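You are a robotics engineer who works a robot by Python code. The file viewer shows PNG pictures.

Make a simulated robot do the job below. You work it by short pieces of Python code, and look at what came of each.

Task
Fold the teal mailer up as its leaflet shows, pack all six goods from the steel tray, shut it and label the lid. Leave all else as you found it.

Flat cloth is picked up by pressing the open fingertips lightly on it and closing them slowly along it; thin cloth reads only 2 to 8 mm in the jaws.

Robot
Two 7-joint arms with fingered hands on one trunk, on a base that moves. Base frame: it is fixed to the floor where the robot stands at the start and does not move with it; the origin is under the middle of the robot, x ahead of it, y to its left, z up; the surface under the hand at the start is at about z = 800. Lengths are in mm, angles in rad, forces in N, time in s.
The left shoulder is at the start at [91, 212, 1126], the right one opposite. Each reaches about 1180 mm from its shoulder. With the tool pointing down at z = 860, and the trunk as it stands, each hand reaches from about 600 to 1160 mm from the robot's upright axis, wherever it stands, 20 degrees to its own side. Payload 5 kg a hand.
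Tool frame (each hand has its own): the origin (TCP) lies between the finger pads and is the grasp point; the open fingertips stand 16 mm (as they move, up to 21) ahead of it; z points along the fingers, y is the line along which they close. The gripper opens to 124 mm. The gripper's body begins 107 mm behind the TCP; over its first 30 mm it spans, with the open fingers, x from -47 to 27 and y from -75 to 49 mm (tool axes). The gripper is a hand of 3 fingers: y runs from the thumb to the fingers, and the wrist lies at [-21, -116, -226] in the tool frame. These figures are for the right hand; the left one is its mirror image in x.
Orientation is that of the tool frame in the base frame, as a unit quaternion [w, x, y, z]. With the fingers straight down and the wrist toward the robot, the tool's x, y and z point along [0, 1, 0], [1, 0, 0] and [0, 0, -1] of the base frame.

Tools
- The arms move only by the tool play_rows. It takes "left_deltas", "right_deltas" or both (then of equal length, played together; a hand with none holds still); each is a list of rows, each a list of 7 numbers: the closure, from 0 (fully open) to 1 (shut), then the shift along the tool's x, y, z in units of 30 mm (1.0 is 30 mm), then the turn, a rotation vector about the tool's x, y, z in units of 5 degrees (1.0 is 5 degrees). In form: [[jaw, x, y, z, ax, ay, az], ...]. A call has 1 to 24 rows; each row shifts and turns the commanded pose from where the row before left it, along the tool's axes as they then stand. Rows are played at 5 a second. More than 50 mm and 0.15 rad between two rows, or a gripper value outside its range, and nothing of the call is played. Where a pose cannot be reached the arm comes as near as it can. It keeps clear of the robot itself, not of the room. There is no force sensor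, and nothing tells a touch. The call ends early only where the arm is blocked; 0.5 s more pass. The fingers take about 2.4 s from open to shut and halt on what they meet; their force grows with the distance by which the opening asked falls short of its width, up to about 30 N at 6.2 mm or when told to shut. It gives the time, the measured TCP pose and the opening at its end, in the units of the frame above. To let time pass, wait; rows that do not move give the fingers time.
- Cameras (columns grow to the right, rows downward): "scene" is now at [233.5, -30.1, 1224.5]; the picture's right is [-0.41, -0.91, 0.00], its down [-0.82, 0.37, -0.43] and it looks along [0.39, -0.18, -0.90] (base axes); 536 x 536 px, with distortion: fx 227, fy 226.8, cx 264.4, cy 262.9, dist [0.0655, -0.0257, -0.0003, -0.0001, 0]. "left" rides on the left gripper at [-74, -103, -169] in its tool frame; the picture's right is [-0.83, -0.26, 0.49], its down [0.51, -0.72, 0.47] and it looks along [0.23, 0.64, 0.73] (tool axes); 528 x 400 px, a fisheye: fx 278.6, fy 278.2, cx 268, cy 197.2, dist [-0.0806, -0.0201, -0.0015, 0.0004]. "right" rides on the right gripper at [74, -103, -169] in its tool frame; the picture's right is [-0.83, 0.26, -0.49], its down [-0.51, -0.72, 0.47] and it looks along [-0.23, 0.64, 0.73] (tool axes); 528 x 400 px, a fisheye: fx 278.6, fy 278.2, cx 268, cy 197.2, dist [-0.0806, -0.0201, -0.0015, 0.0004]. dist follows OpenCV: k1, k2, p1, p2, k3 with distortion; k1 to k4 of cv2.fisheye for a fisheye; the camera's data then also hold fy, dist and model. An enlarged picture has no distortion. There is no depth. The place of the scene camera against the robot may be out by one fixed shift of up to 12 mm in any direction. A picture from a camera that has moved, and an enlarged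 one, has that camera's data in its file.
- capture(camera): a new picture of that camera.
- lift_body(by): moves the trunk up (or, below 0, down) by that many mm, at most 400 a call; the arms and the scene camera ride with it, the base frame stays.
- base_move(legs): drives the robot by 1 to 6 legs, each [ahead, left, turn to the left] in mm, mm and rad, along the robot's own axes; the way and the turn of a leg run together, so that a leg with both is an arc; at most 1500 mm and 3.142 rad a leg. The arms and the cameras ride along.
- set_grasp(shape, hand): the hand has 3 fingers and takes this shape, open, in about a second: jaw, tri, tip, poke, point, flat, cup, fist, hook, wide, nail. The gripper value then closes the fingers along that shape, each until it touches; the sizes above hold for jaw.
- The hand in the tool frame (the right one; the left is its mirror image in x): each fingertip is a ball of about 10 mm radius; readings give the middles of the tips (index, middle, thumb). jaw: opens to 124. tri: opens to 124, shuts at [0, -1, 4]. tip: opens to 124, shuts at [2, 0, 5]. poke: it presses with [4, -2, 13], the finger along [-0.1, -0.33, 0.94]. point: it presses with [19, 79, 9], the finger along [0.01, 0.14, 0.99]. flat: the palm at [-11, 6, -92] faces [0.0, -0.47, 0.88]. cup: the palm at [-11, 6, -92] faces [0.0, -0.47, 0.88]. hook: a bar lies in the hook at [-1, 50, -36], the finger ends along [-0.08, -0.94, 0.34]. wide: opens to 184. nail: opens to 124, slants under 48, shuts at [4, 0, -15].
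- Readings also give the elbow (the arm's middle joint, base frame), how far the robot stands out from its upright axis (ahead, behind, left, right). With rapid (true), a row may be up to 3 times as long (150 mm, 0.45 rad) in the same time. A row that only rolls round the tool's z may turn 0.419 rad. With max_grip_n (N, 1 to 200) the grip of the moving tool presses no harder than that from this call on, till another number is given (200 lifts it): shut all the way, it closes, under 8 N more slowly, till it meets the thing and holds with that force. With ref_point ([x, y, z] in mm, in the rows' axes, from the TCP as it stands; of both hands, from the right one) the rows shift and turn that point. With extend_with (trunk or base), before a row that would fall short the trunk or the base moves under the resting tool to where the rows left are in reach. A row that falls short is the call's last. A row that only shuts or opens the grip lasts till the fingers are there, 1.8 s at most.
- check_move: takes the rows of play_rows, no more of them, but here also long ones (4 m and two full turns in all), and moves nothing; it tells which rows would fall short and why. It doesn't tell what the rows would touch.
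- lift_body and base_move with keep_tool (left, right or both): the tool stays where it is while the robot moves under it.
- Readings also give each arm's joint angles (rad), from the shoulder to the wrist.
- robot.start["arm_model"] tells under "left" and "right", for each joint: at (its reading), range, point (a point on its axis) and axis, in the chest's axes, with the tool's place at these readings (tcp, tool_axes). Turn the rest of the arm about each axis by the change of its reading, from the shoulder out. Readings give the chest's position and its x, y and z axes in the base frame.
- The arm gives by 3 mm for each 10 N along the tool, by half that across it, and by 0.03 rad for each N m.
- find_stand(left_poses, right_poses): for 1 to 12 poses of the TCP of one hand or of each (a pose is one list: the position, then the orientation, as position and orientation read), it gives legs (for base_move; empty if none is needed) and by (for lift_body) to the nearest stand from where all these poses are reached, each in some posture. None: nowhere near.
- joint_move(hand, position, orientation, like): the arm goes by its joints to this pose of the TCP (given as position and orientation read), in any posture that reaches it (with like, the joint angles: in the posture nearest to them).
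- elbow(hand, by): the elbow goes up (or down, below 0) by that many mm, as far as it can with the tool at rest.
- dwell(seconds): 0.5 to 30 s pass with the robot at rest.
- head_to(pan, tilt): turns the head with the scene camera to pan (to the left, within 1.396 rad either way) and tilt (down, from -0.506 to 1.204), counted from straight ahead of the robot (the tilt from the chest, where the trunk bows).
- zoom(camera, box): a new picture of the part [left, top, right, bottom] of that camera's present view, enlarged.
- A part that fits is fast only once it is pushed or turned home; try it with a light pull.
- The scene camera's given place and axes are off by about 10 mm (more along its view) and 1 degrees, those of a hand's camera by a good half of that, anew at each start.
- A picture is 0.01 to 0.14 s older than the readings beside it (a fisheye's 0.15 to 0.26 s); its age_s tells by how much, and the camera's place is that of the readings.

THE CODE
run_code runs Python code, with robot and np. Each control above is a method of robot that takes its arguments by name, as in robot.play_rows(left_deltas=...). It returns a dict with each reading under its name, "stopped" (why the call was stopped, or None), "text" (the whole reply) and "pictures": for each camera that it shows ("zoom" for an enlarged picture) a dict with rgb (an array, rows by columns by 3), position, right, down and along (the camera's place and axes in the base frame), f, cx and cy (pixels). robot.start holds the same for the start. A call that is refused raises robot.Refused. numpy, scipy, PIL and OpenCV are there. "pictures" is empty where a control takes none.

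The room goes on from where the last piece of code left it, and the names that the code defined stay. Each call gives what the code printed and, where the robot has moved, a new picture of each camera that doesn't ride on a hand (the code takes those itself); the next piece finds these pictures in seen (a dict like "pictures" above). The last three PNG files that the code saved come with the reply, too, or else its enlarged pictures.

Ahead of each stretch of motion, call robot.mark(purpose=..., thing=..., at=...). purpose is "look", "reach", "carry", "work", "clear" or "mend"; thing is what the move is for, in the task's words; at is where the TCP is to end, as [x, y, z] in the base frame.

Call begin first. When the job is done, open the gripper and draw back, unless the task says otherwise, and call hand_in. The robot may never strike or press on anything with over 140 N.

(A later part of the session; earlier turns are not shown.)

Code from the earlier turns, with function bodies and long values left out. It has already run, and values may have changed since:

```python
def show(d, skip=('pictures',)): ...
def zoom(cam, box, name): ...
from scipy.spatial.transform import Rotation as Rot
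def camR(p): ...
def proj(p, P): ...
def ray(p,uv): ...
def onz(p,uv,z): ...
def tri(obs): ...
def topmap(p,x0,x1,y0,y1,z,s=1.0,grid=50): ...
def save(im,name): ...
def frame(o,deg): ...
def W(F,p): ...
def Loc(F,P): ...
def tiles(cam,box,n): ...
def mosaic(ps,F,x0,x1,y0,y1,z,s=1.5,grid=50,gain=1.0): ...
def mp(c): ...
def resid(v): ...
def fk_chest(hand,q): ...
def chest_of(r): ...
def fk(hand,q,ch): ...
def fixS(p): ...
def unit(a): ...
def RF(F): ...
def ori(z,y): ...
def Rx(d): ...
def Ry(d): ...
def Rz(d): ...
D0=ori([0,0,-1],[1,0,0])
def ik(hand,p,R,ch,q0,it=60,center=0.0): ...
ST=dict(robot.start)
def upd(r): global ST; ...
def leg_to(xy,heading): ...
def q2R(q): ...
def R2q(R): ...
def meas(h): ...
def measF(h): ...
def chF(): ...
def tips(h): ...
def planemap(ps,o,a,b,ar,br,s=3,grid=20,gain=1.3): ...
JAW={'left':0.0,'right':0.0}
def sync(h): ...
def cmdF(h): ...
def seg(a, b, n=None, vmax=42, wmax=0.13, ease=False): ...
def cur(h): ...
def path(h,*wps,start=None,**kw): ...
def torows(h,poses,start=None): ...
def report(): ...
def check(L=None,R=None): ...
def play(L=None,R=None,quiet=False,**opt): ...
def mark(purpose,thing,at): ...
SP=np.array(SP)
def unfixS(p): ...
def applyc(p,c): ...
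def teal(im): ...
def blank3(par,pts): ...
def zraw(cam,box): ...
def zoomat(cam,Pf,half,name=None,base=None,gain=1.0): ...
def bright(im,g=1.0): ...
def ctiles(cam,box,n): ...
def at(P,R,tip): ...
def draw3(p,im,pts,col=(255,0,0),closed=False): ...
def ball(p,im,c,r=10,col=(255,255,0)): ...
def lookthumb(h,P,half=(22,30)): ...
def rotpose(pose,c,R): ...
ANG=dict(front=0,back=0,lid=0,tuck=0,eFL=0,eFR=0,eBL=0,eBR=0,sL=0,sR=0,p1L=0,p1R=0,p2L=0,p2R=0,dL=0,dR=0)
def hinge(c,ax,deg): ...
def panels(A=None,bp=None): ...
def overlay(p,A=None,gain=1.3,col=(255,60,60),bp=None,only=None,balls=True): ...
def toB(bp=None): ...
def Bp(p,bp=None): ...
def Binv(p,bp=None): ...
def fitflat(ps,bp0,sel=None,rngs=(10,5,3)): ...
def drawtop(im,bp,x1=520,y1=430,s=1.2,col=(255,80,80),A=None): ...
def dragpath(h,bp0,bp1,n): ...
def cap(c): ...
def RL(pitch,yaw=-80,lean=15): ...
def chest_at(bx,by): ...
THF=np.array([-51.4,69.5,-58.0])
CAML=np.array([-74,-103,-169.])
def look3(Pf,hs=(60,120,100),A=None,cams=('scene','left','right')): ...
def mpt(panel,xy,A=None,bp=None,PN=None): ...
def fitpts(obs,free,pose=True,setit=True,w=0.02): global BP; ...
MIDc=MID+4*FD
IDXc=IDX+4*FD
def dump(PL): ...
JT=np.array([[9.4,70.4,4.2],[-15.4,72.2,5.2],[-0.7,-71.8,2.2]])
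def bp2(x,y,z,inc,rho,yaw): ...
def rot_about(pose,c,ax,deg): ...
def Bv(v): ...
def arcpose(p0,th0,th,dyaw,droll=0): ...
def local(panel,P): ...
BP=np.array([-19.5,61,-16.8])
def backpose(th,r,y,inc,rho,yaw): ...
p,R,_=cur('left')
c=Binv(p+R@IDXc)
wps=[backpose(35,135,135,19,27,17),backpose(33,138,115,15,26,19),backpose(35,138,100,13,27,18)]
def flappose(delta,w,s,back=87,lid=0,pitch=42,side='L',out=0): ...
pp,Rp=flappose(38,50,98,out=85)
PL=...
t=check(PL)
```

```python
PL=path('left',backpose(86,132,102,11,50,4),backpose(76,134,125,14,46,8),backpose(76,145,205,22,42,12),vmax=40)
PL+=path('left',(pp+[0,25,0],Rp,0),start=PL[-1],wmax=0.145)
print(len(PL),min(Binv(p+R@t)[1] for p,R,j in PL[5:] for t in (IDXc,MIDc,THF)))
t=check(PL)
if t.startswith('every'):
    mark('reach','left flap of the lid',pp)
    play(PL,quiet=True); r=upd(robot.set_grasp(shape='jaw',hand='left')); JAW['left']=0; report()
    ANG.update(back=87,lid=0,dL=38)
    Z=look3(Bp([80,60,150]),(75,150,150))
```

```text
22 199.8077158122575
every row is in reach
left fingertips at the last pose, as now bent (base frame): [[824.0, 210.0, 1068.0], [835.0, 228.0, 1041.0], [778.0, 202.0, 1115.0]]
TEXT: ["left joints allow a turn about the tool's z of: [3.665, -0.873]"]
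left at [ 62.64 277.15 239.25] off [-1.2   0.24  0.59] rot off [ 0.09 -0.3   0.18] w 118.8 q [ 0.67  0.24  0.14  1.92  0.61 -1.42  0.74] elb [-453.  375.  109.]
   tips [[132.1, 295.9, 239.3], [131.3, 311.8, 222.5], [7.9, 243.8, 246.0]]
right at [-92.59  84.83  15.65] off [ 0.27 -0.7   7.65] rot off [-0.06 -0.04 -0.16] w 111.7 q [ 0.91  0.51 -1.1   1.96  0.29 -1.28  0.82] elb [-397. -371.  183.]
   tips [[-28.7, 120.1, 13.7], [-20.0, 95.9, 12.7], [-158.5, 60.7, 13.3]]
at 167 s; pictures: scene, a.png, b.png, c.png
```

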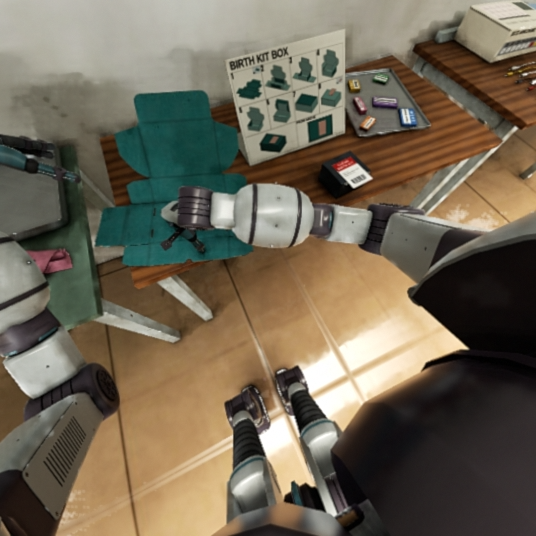

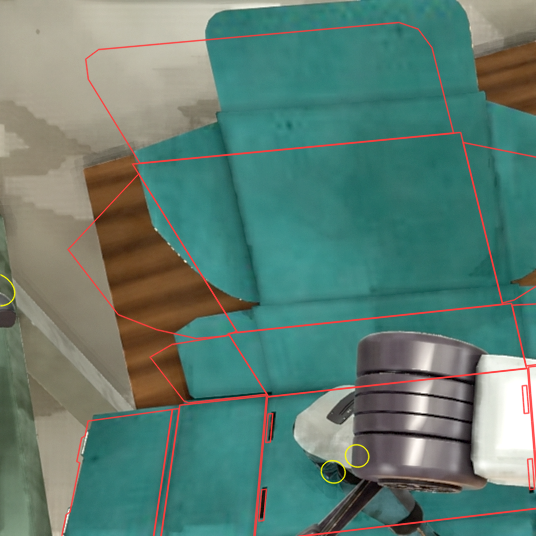

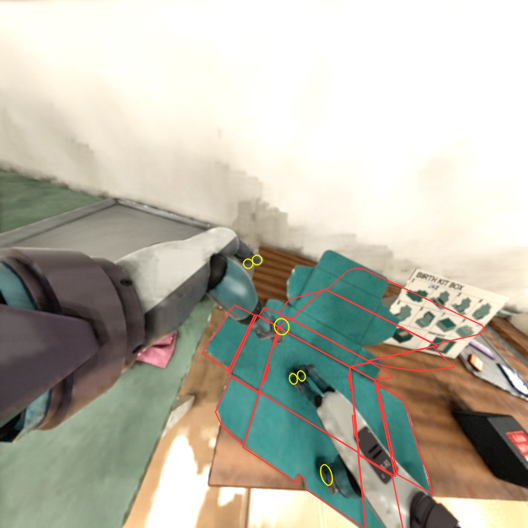

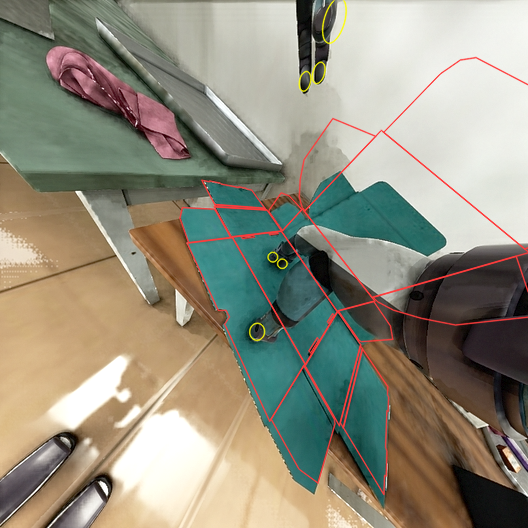

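```python
ANG.update(back=46,lid=-8,dL=36,tuck=0)
z=zoomat('scene',Bp([170,0,80]),72); save(overlay(z),'a.png')
z2=zoomat('left',Bp([200,0,100]),70); save(overlay(z2),'b.png')
z3=zoomat('right',Bp([200,60,100]),60); save(overlay(z3),'c.png')
```

```text
at 172 s; pictures: a.png, b.png, c.png
```

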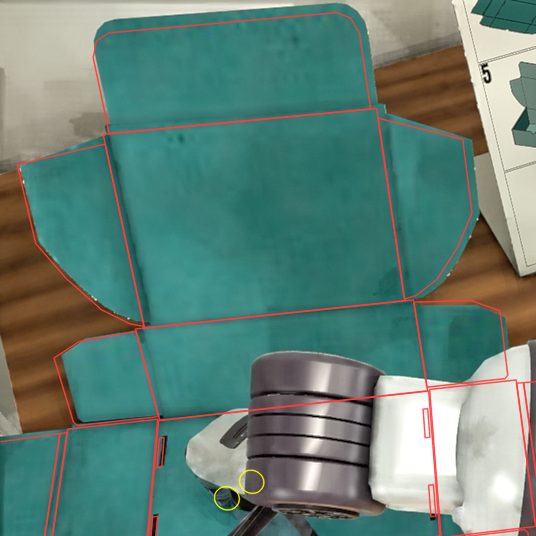

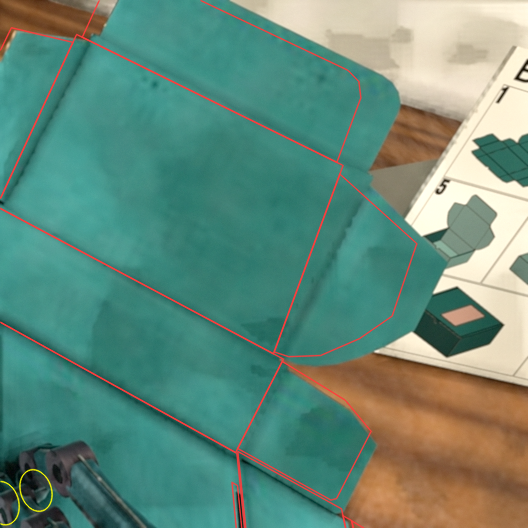

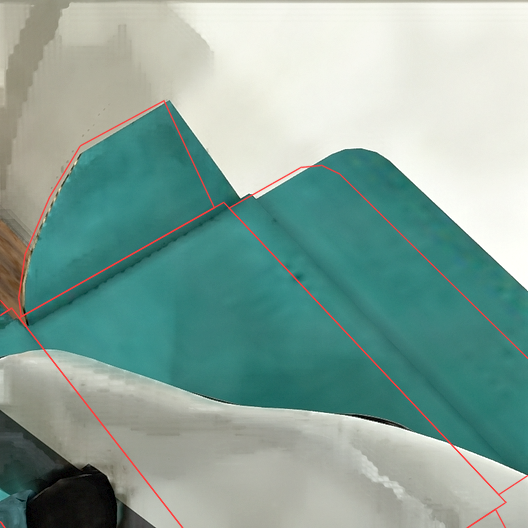

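```python
fitpts([(z,'dL',(289,187.8),(19,166)),(z,'lid',(319.6,117),(106,128)),(z,'lid',(319.6,-117),(385,105)),(z,'lid',(161.5,117),(144,326)),(z,'eBL',(144.5,202),(56,358)),(z,'base',(82,125),(159,417)),(z,'base',(60,121.6),(164,437)),(z,'dR',(289,-187.8),(472,140)),
 (z2,'lid',(319.6,-117),(370,172)),(z2,'dR',(289,-187.8),(447,264)),(z2,'eBR',(144.5,-202),(376,441)),(z2,'base',(82,-125),(238,453)),(z2,'lid',(319.6,117),(99,36)),(z2,'tuck',(390,-106),(393,82)),
 (z3,'dL',(289,187.8),(169,101)),(z3,'lid',(319.6,117),(248,195)),(z3,'lid',(161.5,117),(26,324)),(z3,'tuck',(390,106),(348,149))],['dL','dR','back','lid','tuck','eBL','eBR'])
```

```text
pose [-21.4   59.5  -18.15] {'dL': 29.3, 'dR': 1.3, 'back': 47.5, 'lid': -5.2, 'tuck': -1.7, 'eBL': 7.4, 'eBR': -3.3} res [1.3 0.8 1.5 4.1 2.8 3.9 1.6 1.8 3.8 2.7 0.2 4.1 6.3 6.2 1.4 1.2 1.3 4. ]
at 172 s; pictures: none, as the robot has not moved
```

```python
ANG.update(dR=0,eBL=0,eBR=0,tuck=0,dL=31)
SEL=SP[:,0]<82
TSn=ctiles('scene',[75,180,275,290],70)
BP=fitflat(TSn,[-19.5,60.5,-17],sel=SEL,rngs=(8,4,3))
MIR=np.array([-1,1,1.])
def fpose(th,r=71,y=-110,off=11.3,inc=30,yaw=50):
    t=np.radians(th); P=Bp([-81-r*np.cos(t)-off*np.sin(t),y,r*np.sin(t)-off*np.cos(t)])
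    R=Rz(BP[2]+yaw)@Ry(inc-28)@D0
    return (at(P,R,MIDc*MIR),R,0)
RhL=Rz(BP[2]-80)@Ry(-1.6)@D0; hpL=Bp([42,72,0])
print(Binv(hpL+(JT*MIR)@RhL.T))
pr=cmdF('right')[0]
PR=path('right',(pr+[-5,0,35],None,0,2),fpose(0,112,-125,-30),vmax=40)
PL=path('left',(hpL+[-20,110,150],Rot.from_matrix(np.stack([cur('left')[1],RhL])).mean().as_matrix(),0),(hpL+[0,0,45],RhL,0),(hpL+[0,0,20],RhL,0,2),wmax=0.145)
print(len(PL),len(PR),PR[-1][0]); check(PL,PR)
for p,R,j in PL: print(Binv(p+(JT*MIR)@R.T).round().tolist(),Binv(p+R@CAML).round())
```

```text
fit [-20.49  60.44 -18.21] 49 0.38410511969111055
[[ 44.98   0.95  -2.23]
 [ 69.72   3.46  -3.18]
 [ 30.24 142.74  -4.2 ]]
18 10 [-365.97  -56.42   12.99]
every row is in reach
left fingertips at the last pose, as now bent (base frame): [[604.0, -19.0, 819.0], [623.0, -31.0, 819.0], [670.0, 107.0, 818.0]]
right fingertips at the last pose, as now bent (base frame): [[267.0, 18.0, 810.0], [273.0, -5.0, 809.0], [132.0, -27.0, 818.0]]
[[74.0, 254.0, 232.0], [67.0, 269.0, 214.0], [-50.0, 185.0, 225.0]] [-114.  223.  399.]
[[74.0, 238.0, 224.0], [69.0, 255.0, 207.0], [-58.0, 185.0, 210.0]] [-121.  222.  385.]
[[73.0, 221.0, 216.0], [71.0, 240.0, 199.0], [-64.0, 186.0, 196.0]] [-128.  221.  371.]
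[[71.0, 204.0, 207.0], [71.0, 224.0, 191.0], [-69.0, 187.0, 182.0]] [-133.  220.  357.]
[[67.0, 187.0, 197.0], [70.0, 207.0, 183.0], [-73.0, 189.0, 169.0]] [-137.  220.  344.]
[[62.0, 170.0, 187.0], [68.0, 191.0, 174.0], [-75.0, 190.0, 156.0]] [-140.  220.  331.]
[[57.0, 154.0, 177.0], [65.0, 174.0, 165.0], [-77.0, 192.0, 143.0]] [-143.  220.  319.]
[[50.0, 137.0, 166.0], [61.0, 157.0, 155.0], [-77.0, 193.0, 132.0]] [-144.  220.  307.]
[[51.0, 117.0, 152.0], [66.0, 135.0, 143.0], [-66.0, 190.0, 118.0]] [-135.  215.  293.]
[[52.0, 97.0, 138.0], [69.0, 114.0, 130.0], [-55.0, 186.0, 106.0]] [-125.  210.  280.]
[[52.0, 79.0, 123.0], [71.0, 94.0, 117.0], [-42.0, 181.0, 94.0]] [-114.  205.  267.]
[[52.0, 61.0, 108.0], [72.0, 74.0, 103.0], [-29.0, 176.0, 82.0]] [-102.  198.  255.]
[[50.0, 44.0, 92.0], [73.0, 55.0, 88.0], [-15.0, 169.0, 71.0]] [-90. 191. 244.]
[[49.0, 29.0, 76.0], [72.0, 37.0, 73.0], [-0.0, 161.0, 61.0]] [-77. 184. 232.]
[[47.0, 14.0, 60.0], [71.0, 20.0, 58.0], [15.0, 153.0, 51.0]] [-63. 175. 222.]
[[45.0, 1.0, 43.0], [70.0, 3.0, 42.0], [30.0, 143.0, 41.0]] [-50. 165. 211.]
[[45.0, 1.0, 30.0], [70.0, 3.0, 29.0], [30.0, 143.0, 28.0]] [-50. 165. 199.]
[[45.0, 1.0, 18.0], [70.0, 3.0, 17.0], [30.0, 143.0, 16.0]] [-50. 165. 186.]
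at 177 s; pictures: scene, 454_zoom.png, 455_zoom.png, 456_zoom.png
```

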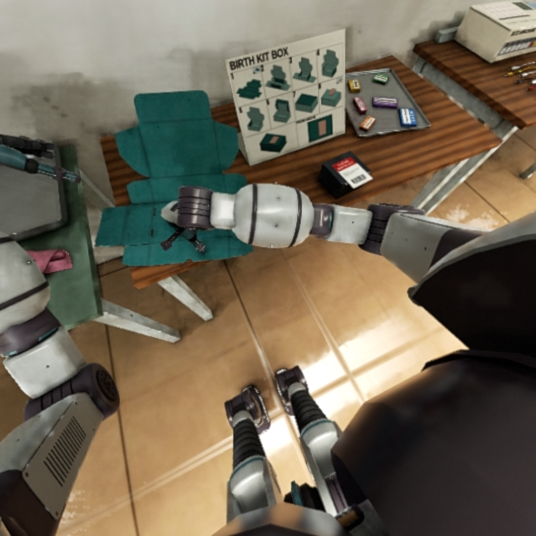

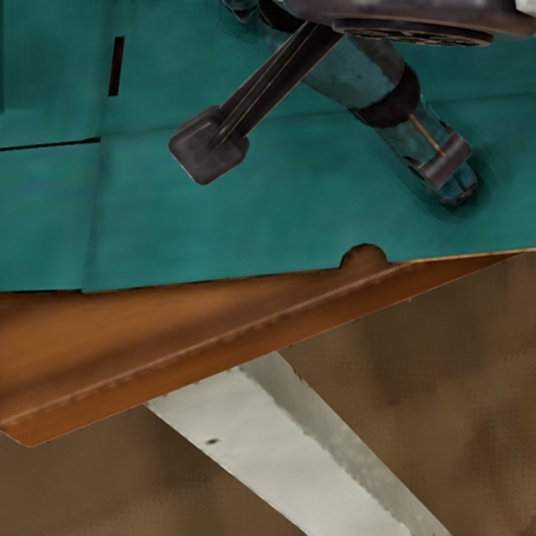

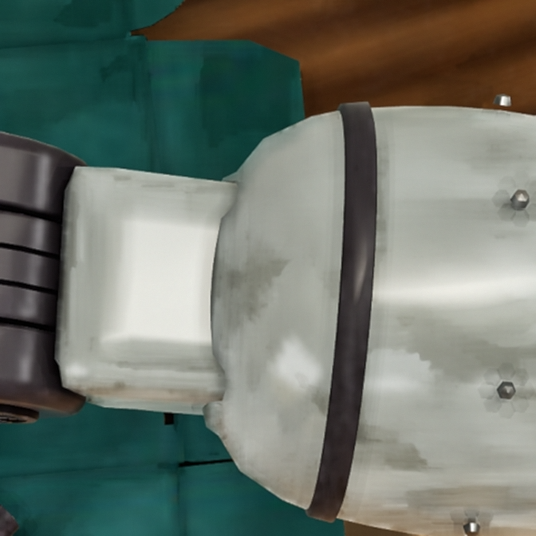

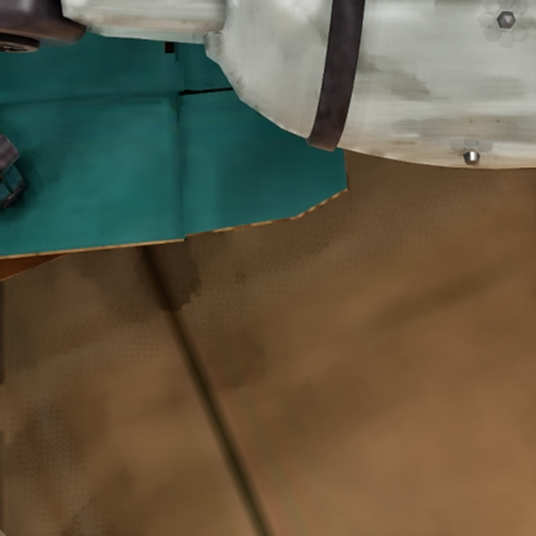

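```python
hpL=Bp([36,72,0])
PR=path('right',(pr+[-5,0,40],None,0,2),fpose(0,112,-125,-30),vmax=40)
PL=path('left',(hpL+[-20,110,150],Rot.from_matrix(np.stack([cur('left')[1],RhL])).mean().as_matrix(),0),(hpL+[0,0,45],RhL,0),(hpL+[0,0,19],RhL,0,2),(hpL+[0,0,9],RhL,0,2),wmax=0.145)
mark('reach','front wall of the teal mailer',PR[-1][0])
play(PL,PR,quiet=True); r=upd(robot.set_grasp(shape='flat',hand='right')); JAW['right']=0; report(); print(ST['right_fingertips'],ST['left_fingertips'])
Z=look3(Bp([-120,-80,10]),(60,150,120))
```

```text
TEXT: ["left joints allow a turn about the tool's z of: [2.094, -3.491]", "right joints allow a turn about the tool's z of: [0.0, -4.887]"]
left at [ 36.75 118.19  14.55] off [0.55 0.59 5.55] rot off [-0.26 -0.13  0.  ] w 114.7 q [ 0.97  0.3  -0.52  1.26  1.2  -1.57 -1.28] elb [-342.  380.  187.]
   tips [[19.4, 51.2, 12.2], [41.1, 44.4, 12.7], [47.3, 190.6, 10.6]]
right at [-365.62  -57.51   14.65] off [ 0.35 -1.09  1.65] rot off [-0.15 -0.02 -0.19] w 0.1 q [ 0.58  1.02 -1.19  2.51  0.14 -1.17  0.88] elb [-566. -560.  262.]
   tips [[-276.1, 14.4, 33.8], [-250.5, -4.0, 29.6], [-340.5, 27.4, 67.8]]
[[14.3, 113.2, -23.3], [-14.8, 125.5, -19.4], [59.0, 63.9, -55.6]] [[-7.6, 68.7, 4.5], [14.8, 72.3, 4.2], [0.1, -73.3, 1.6]]
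at 188 s; pictures: scene, a.png, b.png, c.png
```

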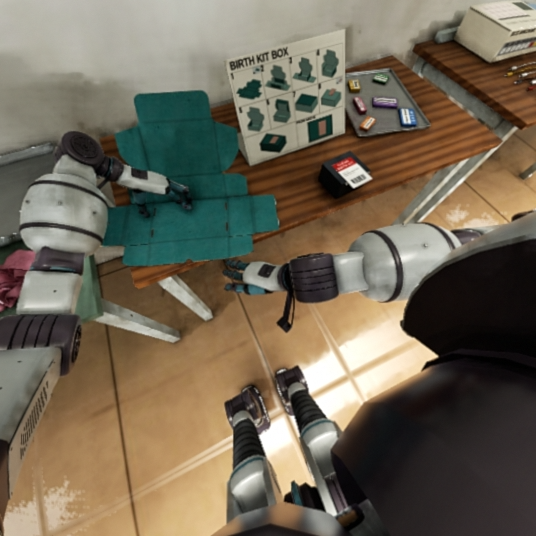

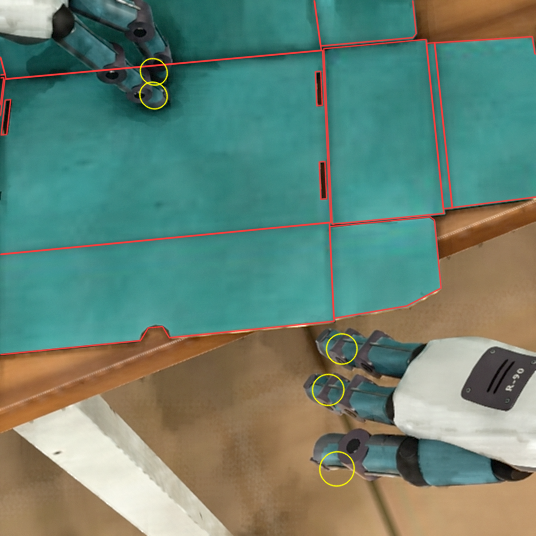

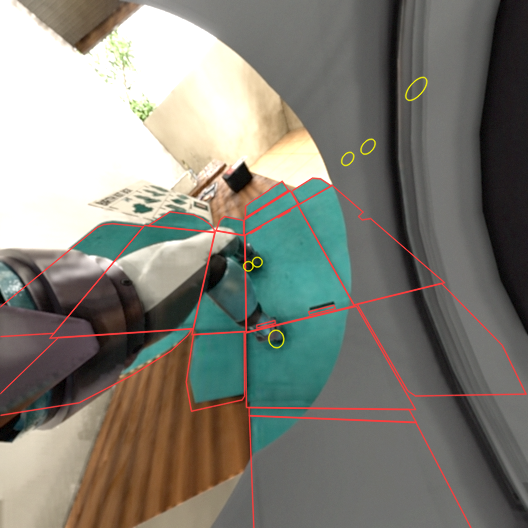

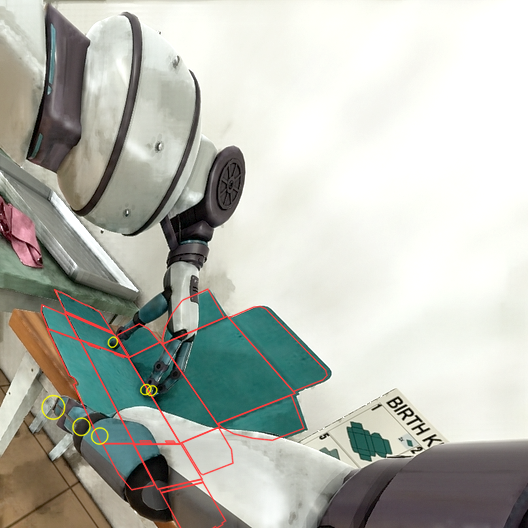

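```python
wps=[fpose(0,100,-121,0),fpose(0,95,-118,25),fpose(0,71,-110,25)]
for th in (5,16,30,45,60,75,90,105,120,135,150): wps.append(fpose(th,71-min(th,60)*0.08,-110+min(th,60)*0.3,11.3,30+th*0.12))
PR=path('right',*wps,vmax=28)
t=check(None,PR); print(len(PR))
if t.startswith('every'):
    mark('work','fold the front wall of the teal mailer up',PR[-1][0])
    play(None,PR); ANG.update(front=150)
    Z=look3(Bp([-50,-40,30]),(55,150,150))
```

```text
every row is in reach
right fingertips at the last pose, as now bent (base frame): [[463.0, -29.0, 856.0], [483.0, -56.0, 847.0], [423.0, -4.0, 903.0]]
15
TEXT: ["right joints allow a turn about the tool's z of: [2.094, -3.665]"]
t 193.5
left at [ 36.93 116.88  14.25] off [ 0.73 -0.71  5.25] rot off [-0.13 -0.35  0.12] w 111.0 q [ 0.97  0.3  -0.52  1.26  1.2  -1.57 -1.28] elb [-343.  378.  186.]
   tips [[19.7, 49.8, 11.7], [41.7, 44.1, 11.3], [46.2, 184.2, 10.9]]
right at [-200.14  -74.71   70.65] off [-1.13  0.78  2.1 ] rot off [ 0.61 -0.39 -0.03] w 0.1 q [ 0.99  0.84 -1.06  2.19  0.84 -1.46  0.6 ] elb [-422. -501.  279.]
   tips [[-109.0, 0.8, 56.3], [-72.4, -14.1, 57.5], [-154.6, 13.1, 103.3]]
at 198 s; pictures: scene, a.png, b.png, c.png
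```

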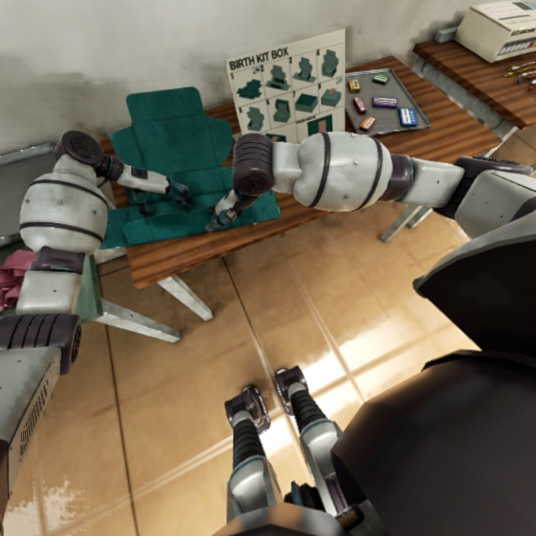

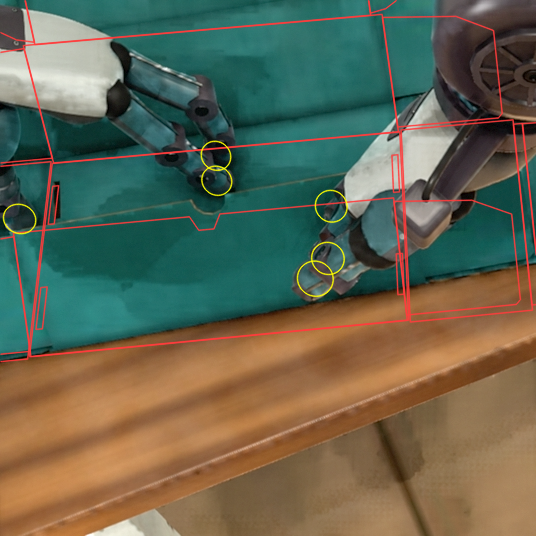

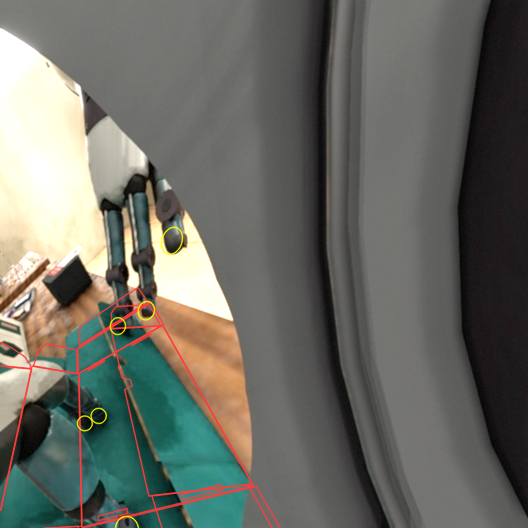

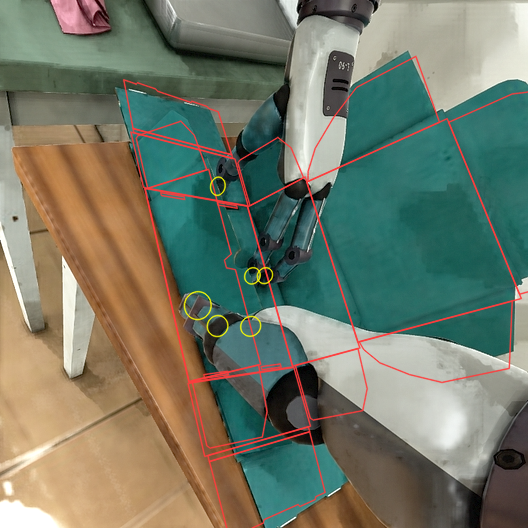

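```python
z=zoomat('scene',Bp([-30,120,10]),40); save(bright(z['rgb'],1.5),'a.png')
z2=zoomat('scene',Bp([-30,-120,10]),40); save(bright(z2['rgb'],1.5),'b.png')
z3=zoomat('right',Bp([-30,150,10]),70); save(bright(z3['rgb'],1.3),'c.png')
```

```text
at 203 s; pictures: a.png, b.png, c.png
```

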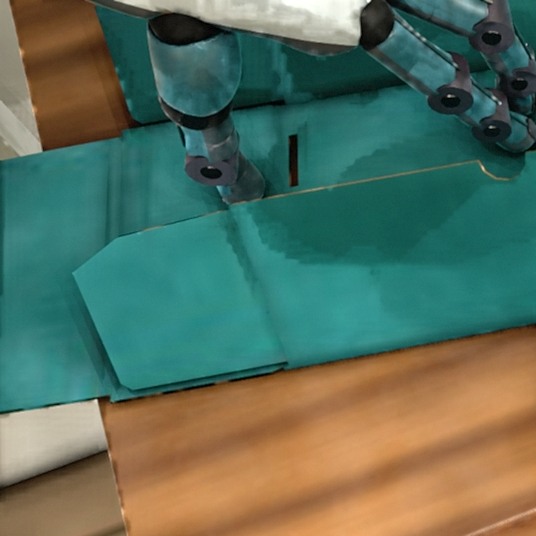

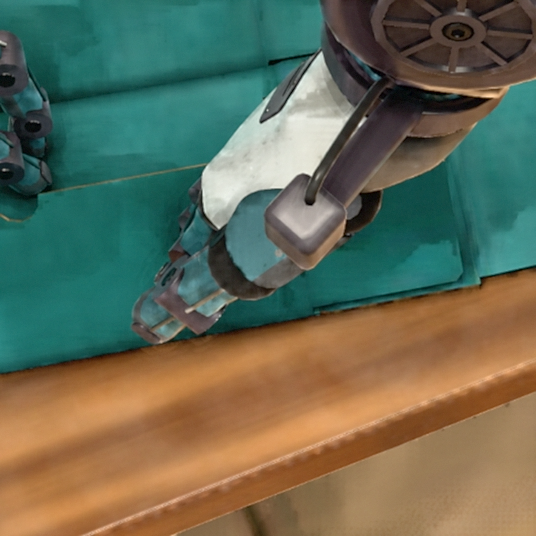

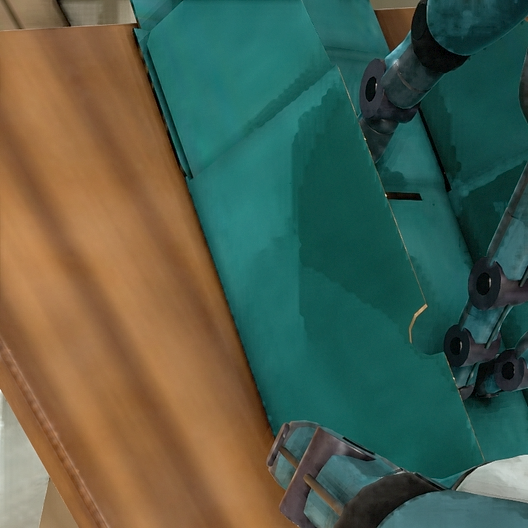

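```python
fitpts([(z,'sL',(-82.6,209.4),(111,402)),(z,'sL',(82.6,209.4),(122,130)),(z,'base',(60,121.6),(293,135)),(z,'base',(26.5,121.6),(294,186)),(z,'front',(-162.3,125),(222,209)),(z,'front',(-162.3,10),(477,162)),(z,'eFL',(-144.5,202),(73,274)),
 (z2,'sR',(-82.6,-209.4),(481,285)),(z2,'base',(82,-125),(269,62)),(z2,'front',(-162.3,-10),(38,194)),
 (z3,'front',(-162.3,125),(338,66)),(z3,'front',(-162.3,10),(426,305)),(z3,'base',(60,121.6),(421,197)),(z3,'base',(82,125),(449,190))],['front','eFL'])
p,R=measF('right'); print(local('front',p+R@(MIDc*MIR)))
```

```text
pose [ -7.1   48.85 -12.26] {'front': 129.4, 'eFL': -2.3} res [0.3 0.5 0.6 0.6 4.5 2.6 1.4 0.4 1.8 1.  2.4 1.6 1.8 1.3]
[-133.15  -79.24   -9.61]
at 203 s; pictures: none, as the robot has not moved
```

```python
def fpose2(th,r,off=11.3,y=-80):
    t=np.radians(th); P=Bp([-81-r*np.cos(t)-off*np.sin(t),y,r*np.sin(t)-off*np.cos(t)])
    R=cur('right')[1]; return (at(P,R,MIDc*MIR),R,0)
PR=path('right',fpose2(142,55),fpose2(155,57),fpose2(165,58),fpose2(165,58),fpose2(150,58),fpose2(128,60),fpose2(105,62),fpose2(82,65),fpose2(62,68,16),vmax=30)
t=check(None,PR)
if t.startswith('every'):
    mark('work','fold the front wall of the teal mailer up',PR[2][0])
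    play(None,PR); ANG.update(front=85,eFL=0)
    Z=look3(Bp([-60,20,30]),(70,150,150))
```

```text
every row is in reach
right fingertips at the last pose, as now bent (base frame): [[399.0, 6.0, 865.0], [422.0, -20.0, 859.0], [359.0, 31.0, 912.0]]
TEXT: ["right joints allow a turn about the tool's z of: [1.92, -4.014]"]
t 208.2
left at [ 35.3  117.45  14.85] off [-0.9  -0.14  5.85] rot off [ 0.08 -0.1   0.23] w 111.0 q [ 0.97  0.3  -0.52  1.26  1.19 -1.57 -1.27] elb [-341.  381.  187.]
   tips [[18.2, 50.4, 12.1], [41.6, 43.1, 10.9], [42.9, 186.2, 12.4]]
right at [-270.45  -60.37   79.45] off [-0.28 -0.33  1.25] rot off [ 0.16  0.13 -0.25] w 0.1 q [ 0.96  0.86 -1.1   2.34  0.79 -1.53  0.72] elb [-438. -507.  271.]
   tips [[-179.2, 14.7, 63.7], [-151.4, -4.1, 56.5], [-224.3, 27.5, 111.0]]
at 212 s; pictures: scene, a.png, b.png, c.png
```

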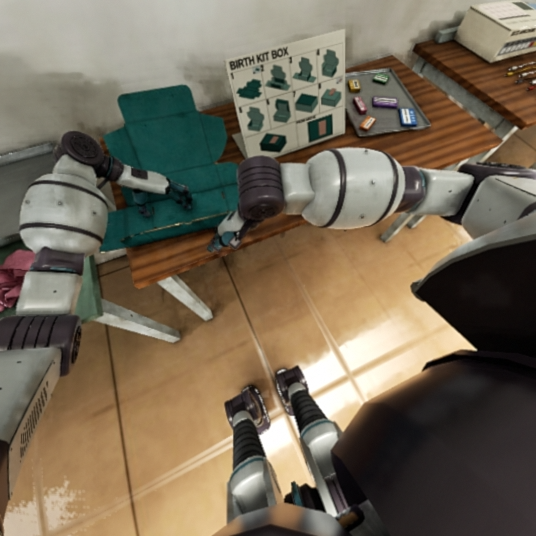

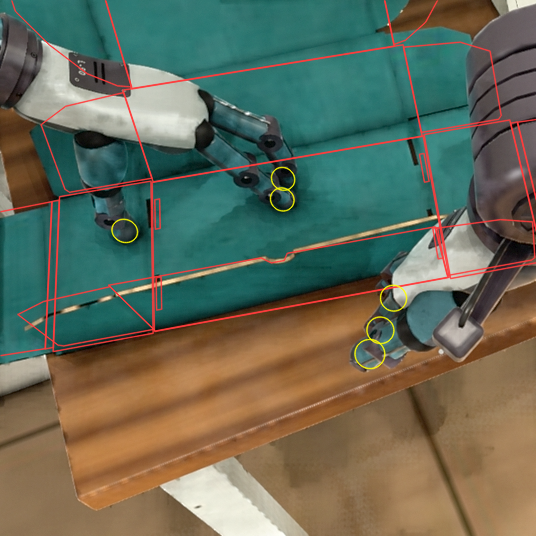

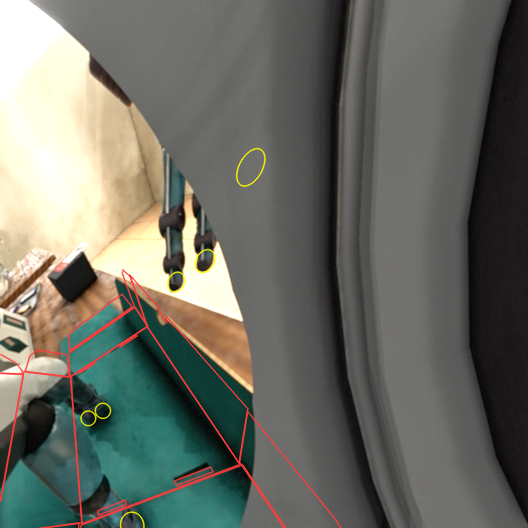

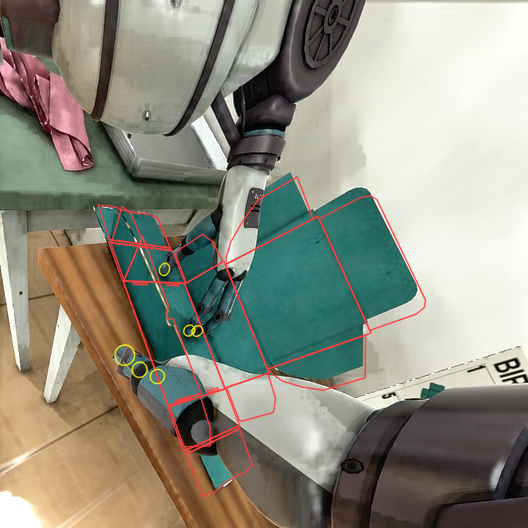

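```python
z=zoomat('scene',Bp([-30,110,30]),42); save(bright(z['rgb'],1.5),'a.png')
z2=zoomat('scene',Bp([0,-60,30]),42); save(bright(z2['rgb'],1.5),'b.png')
z3=zoomat('right',Bp([-50,110,30]),60); save(bright(z3['rgb'],1.3),'c.png')
```

```text
at 218 s; pictures: a.png, b.png, c.png
```

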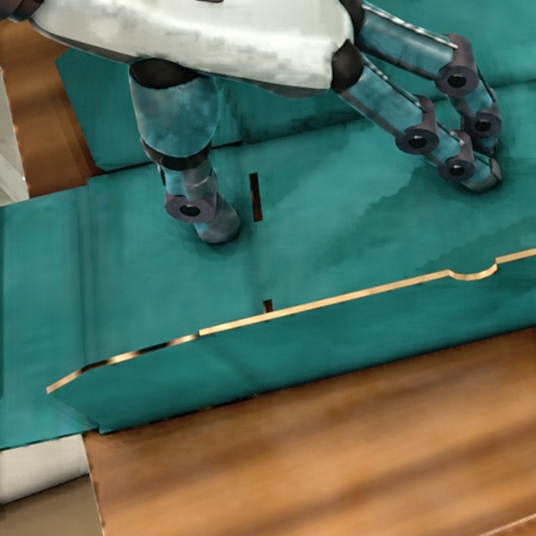

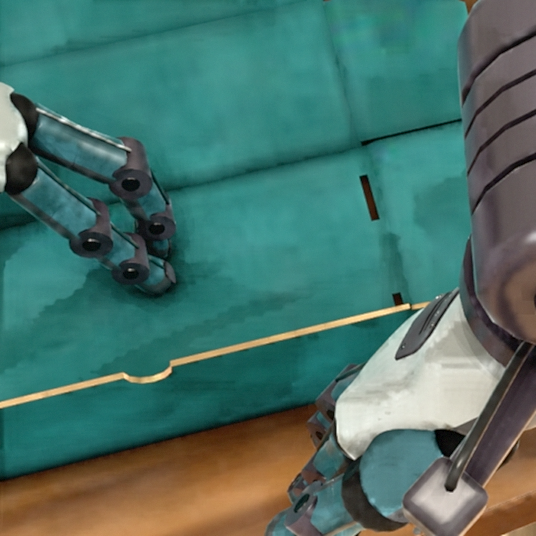

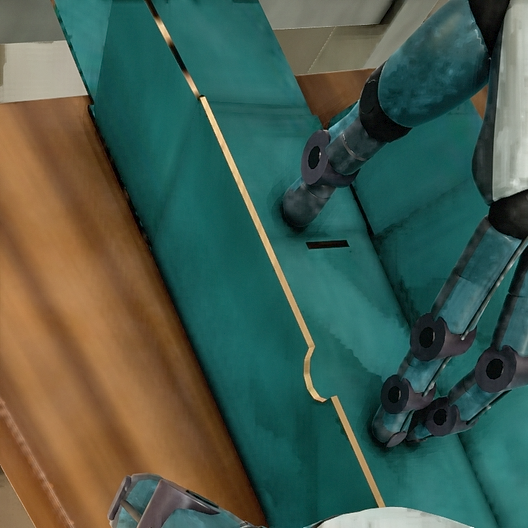

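```python
fitpts([(z,'base',(60,121.6),(253,173)),(z,'base',(26.5,121.6),(257,221)),(z,'base',(-26.5,121.6),(267,299)),(z,'sL',(82.6,209.4),(87,179)),(z,'front',(-162.3,125),(199,329)),(z,'front',(-162.3,10),(448,270)),(z,'front',(-162.3,-10),(496,259)),(z,'eFL',(-144.5,202),(47,390)),
 (z2,'base',(60,-121.6),(363,176)),(z2,'base',(26.5,-121.6),(375,220)),(z2,'base',(-26.5,-121.6),(397,293)),(z2,'front',(-162.3,-125),(409,304)),(z2,'front',(-162.3,-10),(170,361)),
 (z3,'front',(-162.3,125),(205,96)),(z3,'front',(-162.3,10),(314,346)),(z3,'base',(60,121.6),(348,243)),(z3,'base',(26.5,121.6),(307,246))],['front','eFL'])
```

```text
pose [ 4.79 49.32 -7.88] {'front': 78.0, 'eFL': -1.6} res [0.6 1.3 0.9 0.5 0.7 1.7 0.6 0.2 1.1 1.1 0.2 1.1 0.5 3.4 2.2 2.2 2.4]
at 218 s; pictures: none, as the robot has not moved
```

```python
from matplotlib.path import Path as MPath
```

```text
Traceback (most recent call last):
  File "code81", line 2, in <module>
    from matplotlib.path import Path as MPath
ModuleNotFoundError: No module named 'matplotlib'
at 218 s; pictures: none, as the robot has not moved
```

```python
def chain(pts,rs,step=7):
    out=[]
    for (a,b,ra,rb) in zip(pts[:-1],pts[1:],rs[:-1],rs[1:]):
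        a=np.array(a,float);b=np.array(b,float); n=max(2,int(np.linalg.norm(b-a)/step)+1)
        for t in np.linspace(0,1,n): out.append(list(a+(b-a)*t)+[ra+(rb-ra)*t])
    return np.array(out)
def handmodel(shape,jaw=0,h='right'):
    M={}
    if shape=='flat':
        M['mid']=chain([(-15.2,134.7,-21.7),(-14,93,-44),(-13,52,-67)],[9,10,12])
        M['idx']=chain([(15.4,122.3,-28.1),(13,84,-49),(11,45,-71)],[9,10,12])
        M['th']=chain([(54,73,-56),(48,50,-68),(38,20,-88),(12,-28,-115)],[10,12,14,17])
    else:
        j=jaw; L=lambda a,b:np.array(a,float)*(1-j)+np.array(b,float)*j
        M['idx']=chain([L((9,72,7),(8,9,7)),L((10,66,-13),(9,26,-7)),L((10,60,-34),(10,43,-27)),(11,45,-71)],[9,9.5,10.5,12])
        M['mid']=chain([L((-16,71,8),(-16,9,7)),L((-15,80,-13),(-15,30,-4)),L((-15,80,-37),(-15,49,-23)),(-13,52,-67)],[9,9.5,10.5,12])
        M['th']=chain([L((0,-73,5),(0,-9,7)),L((0,-66,-18),(0,-25,-14)),L((0,-55,-52),(0,-35,-48)),(0,-35,-108)],[10,12,13,17])
    M['palm']=np.vstack([chain([(10,40,-76),(8,-50,-140)],[14,20],10),chain([(-16,46,-72),(-20,-50,-140)],[14,20],10)])
    M['wrist']=chain([(-21,-68,-162),(-21,-116,-226)],[38,46],15)
    M['cam']=np.array([[74,-103,-169,22.]])
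    if h=='left':
        for k in M: M[k]=M[k]*[-1,1,1,1]
    return M
def polydist(P,T,X):
    Q=(P-T[:3,3])@T[:3,:3]; x=(X-T[:3,3])@T[:3,:3]; a=Q[:,:2]; b=np.roll(a,-1,0); p=x[:,None,:2]
    d=b-a; t=np.clip(((p-a)*d).sum(-1)/np.maximum((d*d).sum(-1),1e-9),0,1); e=np.linalg.norm(p-a-t[...,None]*d,axis=-1).min(1)
    c=((a[:,1]>p[...,1])!=(b[:,1]>p[...,1]))&(p[...,0]<a[:,0]+d[:,0]*(p[...,1]-a[:,1])/np.where(np.abs(d[:,1])<1e-9,1e-9,d[:,1]))
    e=np.where(c.sum(1)%2==1,0,e)
    return np.hypot(e,np.maximum(np.abs(x[:,2]+1.5)-1.5,0))
def clear(pose,shape,h,A=None,thr=6,PN=None,only=None):
    p,R,j=pose; M=handmodel(shape,j,h); PN=PN or panels(A); out={}
    for k,S in M.items():
        X=p+S[:,:3]@R.T
        for n,(P,T) in PN.items():
            if n.startswith('slot') or (only and n not in only): continue
            d=(polydist(P,T,X)-S[:,3]).min()
            if d<thr: out[k+'-'+n]=round(float(d),1)
        if only: continue
        # table, green table, tub, leaflet, dispenser
        def boxd(lo,hi): return (np.linalg.norm(np.maximum(np.maximum(np.array(lo)-X,X-np.array(hi)),0),axis=1)-S[:,3]).min()
        for n,d in (('table',boxd((-182,-1300,-40),(505,276,-3))),('green',boxd((-180,380,-45),(505,1200,-3))),('tub',boxd((70,411,-3),(467,800,45))),('disp',boxd((-160,-570,-3),(-15,-410,80)))):
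            if d<thr: out[k+'-'+n]=round(float(d),1)
        dl=np.maximum(((120+0.68*X[:,2])-X[:,0])*0.827,0); dl=np.sqrt(dl**2+np.maximum(X[:,1]+220,0)**2+np.maximum(X[:,2]-255,0)**2)-S[:,3]
        if dl.min()<thr+15: out[k+'-leaflet']=round(float(dl.min()),1)
    return out
def handhand(pl,sl,pr,sr):
    A=np.vstack(list(handmodel(sl,pl[2],'left').values())); B=np.vstack(list(handmodel(sr,pr[2],'right').values()))
    a=pl[0]+A[:,:3]@pl[1].T; b=pr[0]+B[:,:3]@pr[1].T
    return (np.linalg.norm(a[:,None]-b[None],axis=-1)-A[:,3:4]-B[None,:,3]).min()
def contact_angle(pose,shape,h,key,panel,a0,A=None,amax=180,step=1):
    # smallest angle >= a0 at which the panel is free of the hand
    p,R,j=pose; S=np.vstack(list(handmodel(shape,j,h).values())); X=p+S[:,:3]@R.T; a=a0
    while a<amax:
        P,T=panels({**(A or {}),key:a})[panel]
        if (polydist(P,T,X)-S[:,3]).min()>=0: break
        a+=step
    return a
ANG.update(eFL=0,front=78,back=47,lid=-5,dL=31)
def earpose(key,eps,R,tip,w,r,off=12,A=None,h='right'):
    # fingertip 'tip' (tool coords) on the outer face of the ear at w from its crease, r up the wall
    sg=1 if key[2]=='L' else -1; sx=-1 if key[1]=='F' else 1
    T=panels({**(A or {}),key:eps})[key][1]
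    return (at((T@np.array([sx*(81+r),sg*(125+w),-off,1]))[:3],R,tip),R,0)
def RR(yaw,inc,roll=0): return Rz(BP[2])@Ry(-roll)@Rz(yaw)@Ry(inc-28)@D0
MR=MIDc*MIR; IR=IDXc*MIR
def simulate(PP,shape,h,key,panel=None,a=0,other=None):
    for ps in PP:
        a2=contact_angle(ps,shape,h,key,panel or key,max(0,a-4)); a=a2
        c={k:v for k,v in clear(ps,shape,h,{key:a}).items()}
        print(Binv(ps[0]+ps[1]@(MIDc*(MIR if h=='right' else 1))).round(),a,c,'' if other is None else round(handhand(*((other[0],other[1],ps,shape) if h=='right' else (ps,shape,other[0],other[1])))))
wps=[earpose('eFR',-8,RR(58,52),MR,62,52,22)]
for e,yw,ic,w,r in ((0,60,55,60,48),(25,66,58,60,44),(50,72,60,60,40),(75,80,62,60,36),(100,88,64,60,32),(125,96,66,60,30),(150,104,68,60,28),(170,110,68,60,28)): wps.append(earpose('eFR',e,RR(yw,ic),MR,w,r))
PR=path('right',*wps,vmax=35,wmax=0.145)
simulate(PR,'flat','right','eFR',other=(cur('left'),'jaw'))
check(None,PR)
```

```text
[-139.  -94.   51.] 0 {} 164
[-134. -115.   49.] 0 {} 173
[-130. -138.   48.] 0 {} 184
[-125. -160.   46.] 0 {} 197
[-122. -183.   45.] 0 {} 212
[-103. -185.   44.] 0 {'mid-eFR': 0.0} 203
[ -89. -185.   45.] 13 {'mid-eFR': 0.1} 197
[ -76. -184.   46.] 25 {'mid-eFR': 0.0} 190
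[ -64. -178.   47.] 38 {'mid-eFR': 0.1} 179
[ -52. -173.   47.] 50 {'mid-eFR': 0.0} 168
[ -43. -162.   47.] 64 {'mid-eFR': 1.0} 155
[ -35. -152.   47.] 75 {'mid-eFR': 0.0} 142
[ -28. -126.   44.] 100 {'mid-eFR': 0.0, 'idx-eFR': 0.4} 116
[ -32. -100.   41.] 139 {'idx-eFR': 0.1} 97
[-47. -79.  36.] 175 {'idx-eFR': 0.3} 85
[-65. -68.  32.] 180 {'idx-front': -9.0, 'idx-eFR': -9.2} 88
every row is in reach
right fingertips at the last pose, as now bent (base frame): [[466.0, -59.0, 850.0], [498.0, -50.0, 839.0], [430.0, -71.0, 905.0]]
at 220 s; pictures: scene
```

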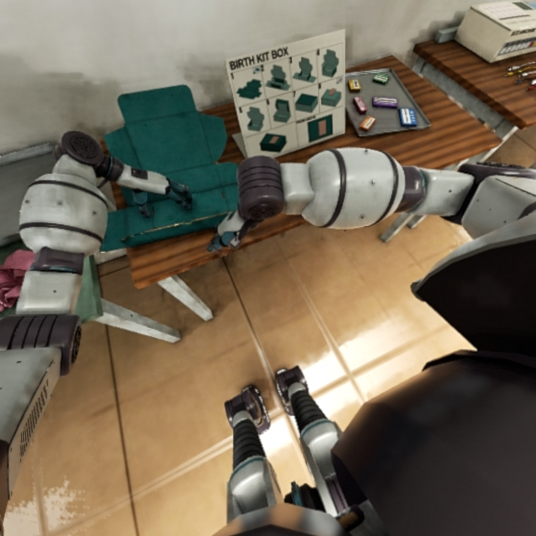

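```python
wps=[earpose('eFR',-8,RR(58,52),MR,62,52,22)]
for e,yw,ic,w,r in ((0,60,55,62,48),(28,65,58,62,44),(56,70,60,62,40),(84,76,63,62,36)): wps.append(earpose('eFR',e,RR(yw,ic),MR,w,r))
for e,yw,ic,w,r,fa in ((112,81,65,60,40,75),(135,85,66,60,38,72),(155,88,67,60,36,69),(171,90,67,60,35,66)): wps.append(earpose('eFR',e,RR(yw,ic),IR,w,r,A=dict(front=fa)))
PR=path('right',*wps,vmax=35,wmax=0.145)
ANG['front']=72
simulate(PR[3:],'flat','right','eFR',other=(cur('left'),'jaw')); ANG['front']=78
t=check(None,PR)
```

```text
[-125. -160.   46.] 0 {} 197
[-122. -183.   45.] 0 {} 212
[-103. -187.   44.] 5 {'mid-eFR': 0.3} 205
[ -87. -186.   46.] 19 {'mid-eFR': 0.2} 197
[ -72. -185.   47.] 32 {'mid-eFR': 0.5} 189
[ -59. -177.   48.] 46 {'mid-eFR': 0.8} 176
[ -46. -170.   48.] 58 {'mid-eFR': 0.1} 163
[ -37. -156.   48.] 72 {'mid-eFR': 0.4} 147
[ -29. -143.   48.] 85 {'mid-eFR': 0.8, 'idx-eFR': 2.0} 132
[ -16. -128.   45.] 101 {'mid-eFR': 5.3, 'idx-eFR': 0.4} 112
[  -2. -112.   42.] 112 {'idx-eFR': 0.8} 93
[-13. -88.  39.] 135 {'idx-eFR': 0.0} 76
[-29. -71.  34.] 157 {'idx-eFR': 0.3} 69
[-45. -62.  28.] 175 {'idx-eFR': 0.4} 69
every row is in reach
right fingertips at the last pose, as now bent (base frame): [[485.0, -51.0, 846.0], [518.0, -53.0, 835.0], [447.0, -50.0, 900.0]]
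at 222 s; pictures: scene
```

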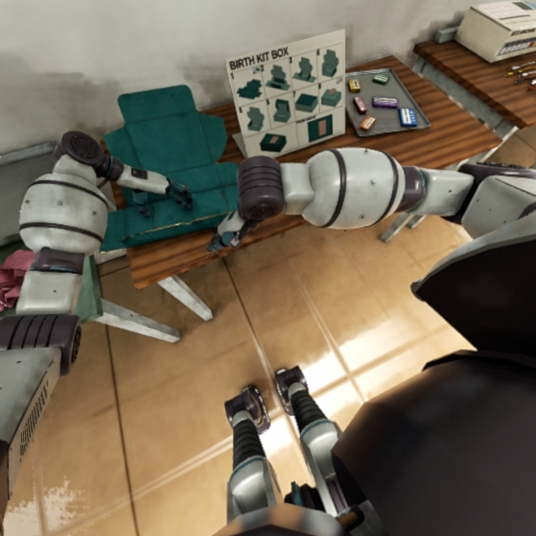

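```python
PL=path('left',(cmdF('left')[0]+[0,0,-2.5],None,0,2))
mark('work','fold the front right ear of the teal mailer in',PR[-1][0])
play(PL,PR); ANG.update(eFR=168,front=68)
Z=look3(Bp([-60,-70,40]),(45,120,110))
```

```text
TEXT: ["left joints allow a turn about the tool's z of: [1.92, -3.142]", "right joints allow a turn about the tool's z of: [1.571, -2.793]"]
t 226.7
left at [ 35.35 116.94  14.85] off [-0.85 -0.65  8.35] rot off [ 0.1  -0.33  0.  ] w 111.2 q [ 0.97  0.3  -0.52  1.26  1.19 -1.57 -1.28] elb [-342.  381.  186.]
   tips [[18.0, 49.9, 12.1], [41.3, 42.6, 10.9], [43.8, 185.8, 10.8]]
right at [ -79.54 -121.47   97.05] off [ 0.24 -0.4   1.31] rot off [ 0.15 -0.33 -0.24] w 119.0 q [ 1.31  0.65 -1.21  1.77  1.12 -1.68 -0.41] elb [-311. -433.  325.]
   tips [[-79.5, -7.9, 46.4], [-48.5, -8.2, 33.3], [-118.0, -25.7, 98.9]]
at 231 s; pictures: scene, a.png, b.png, c.png
```

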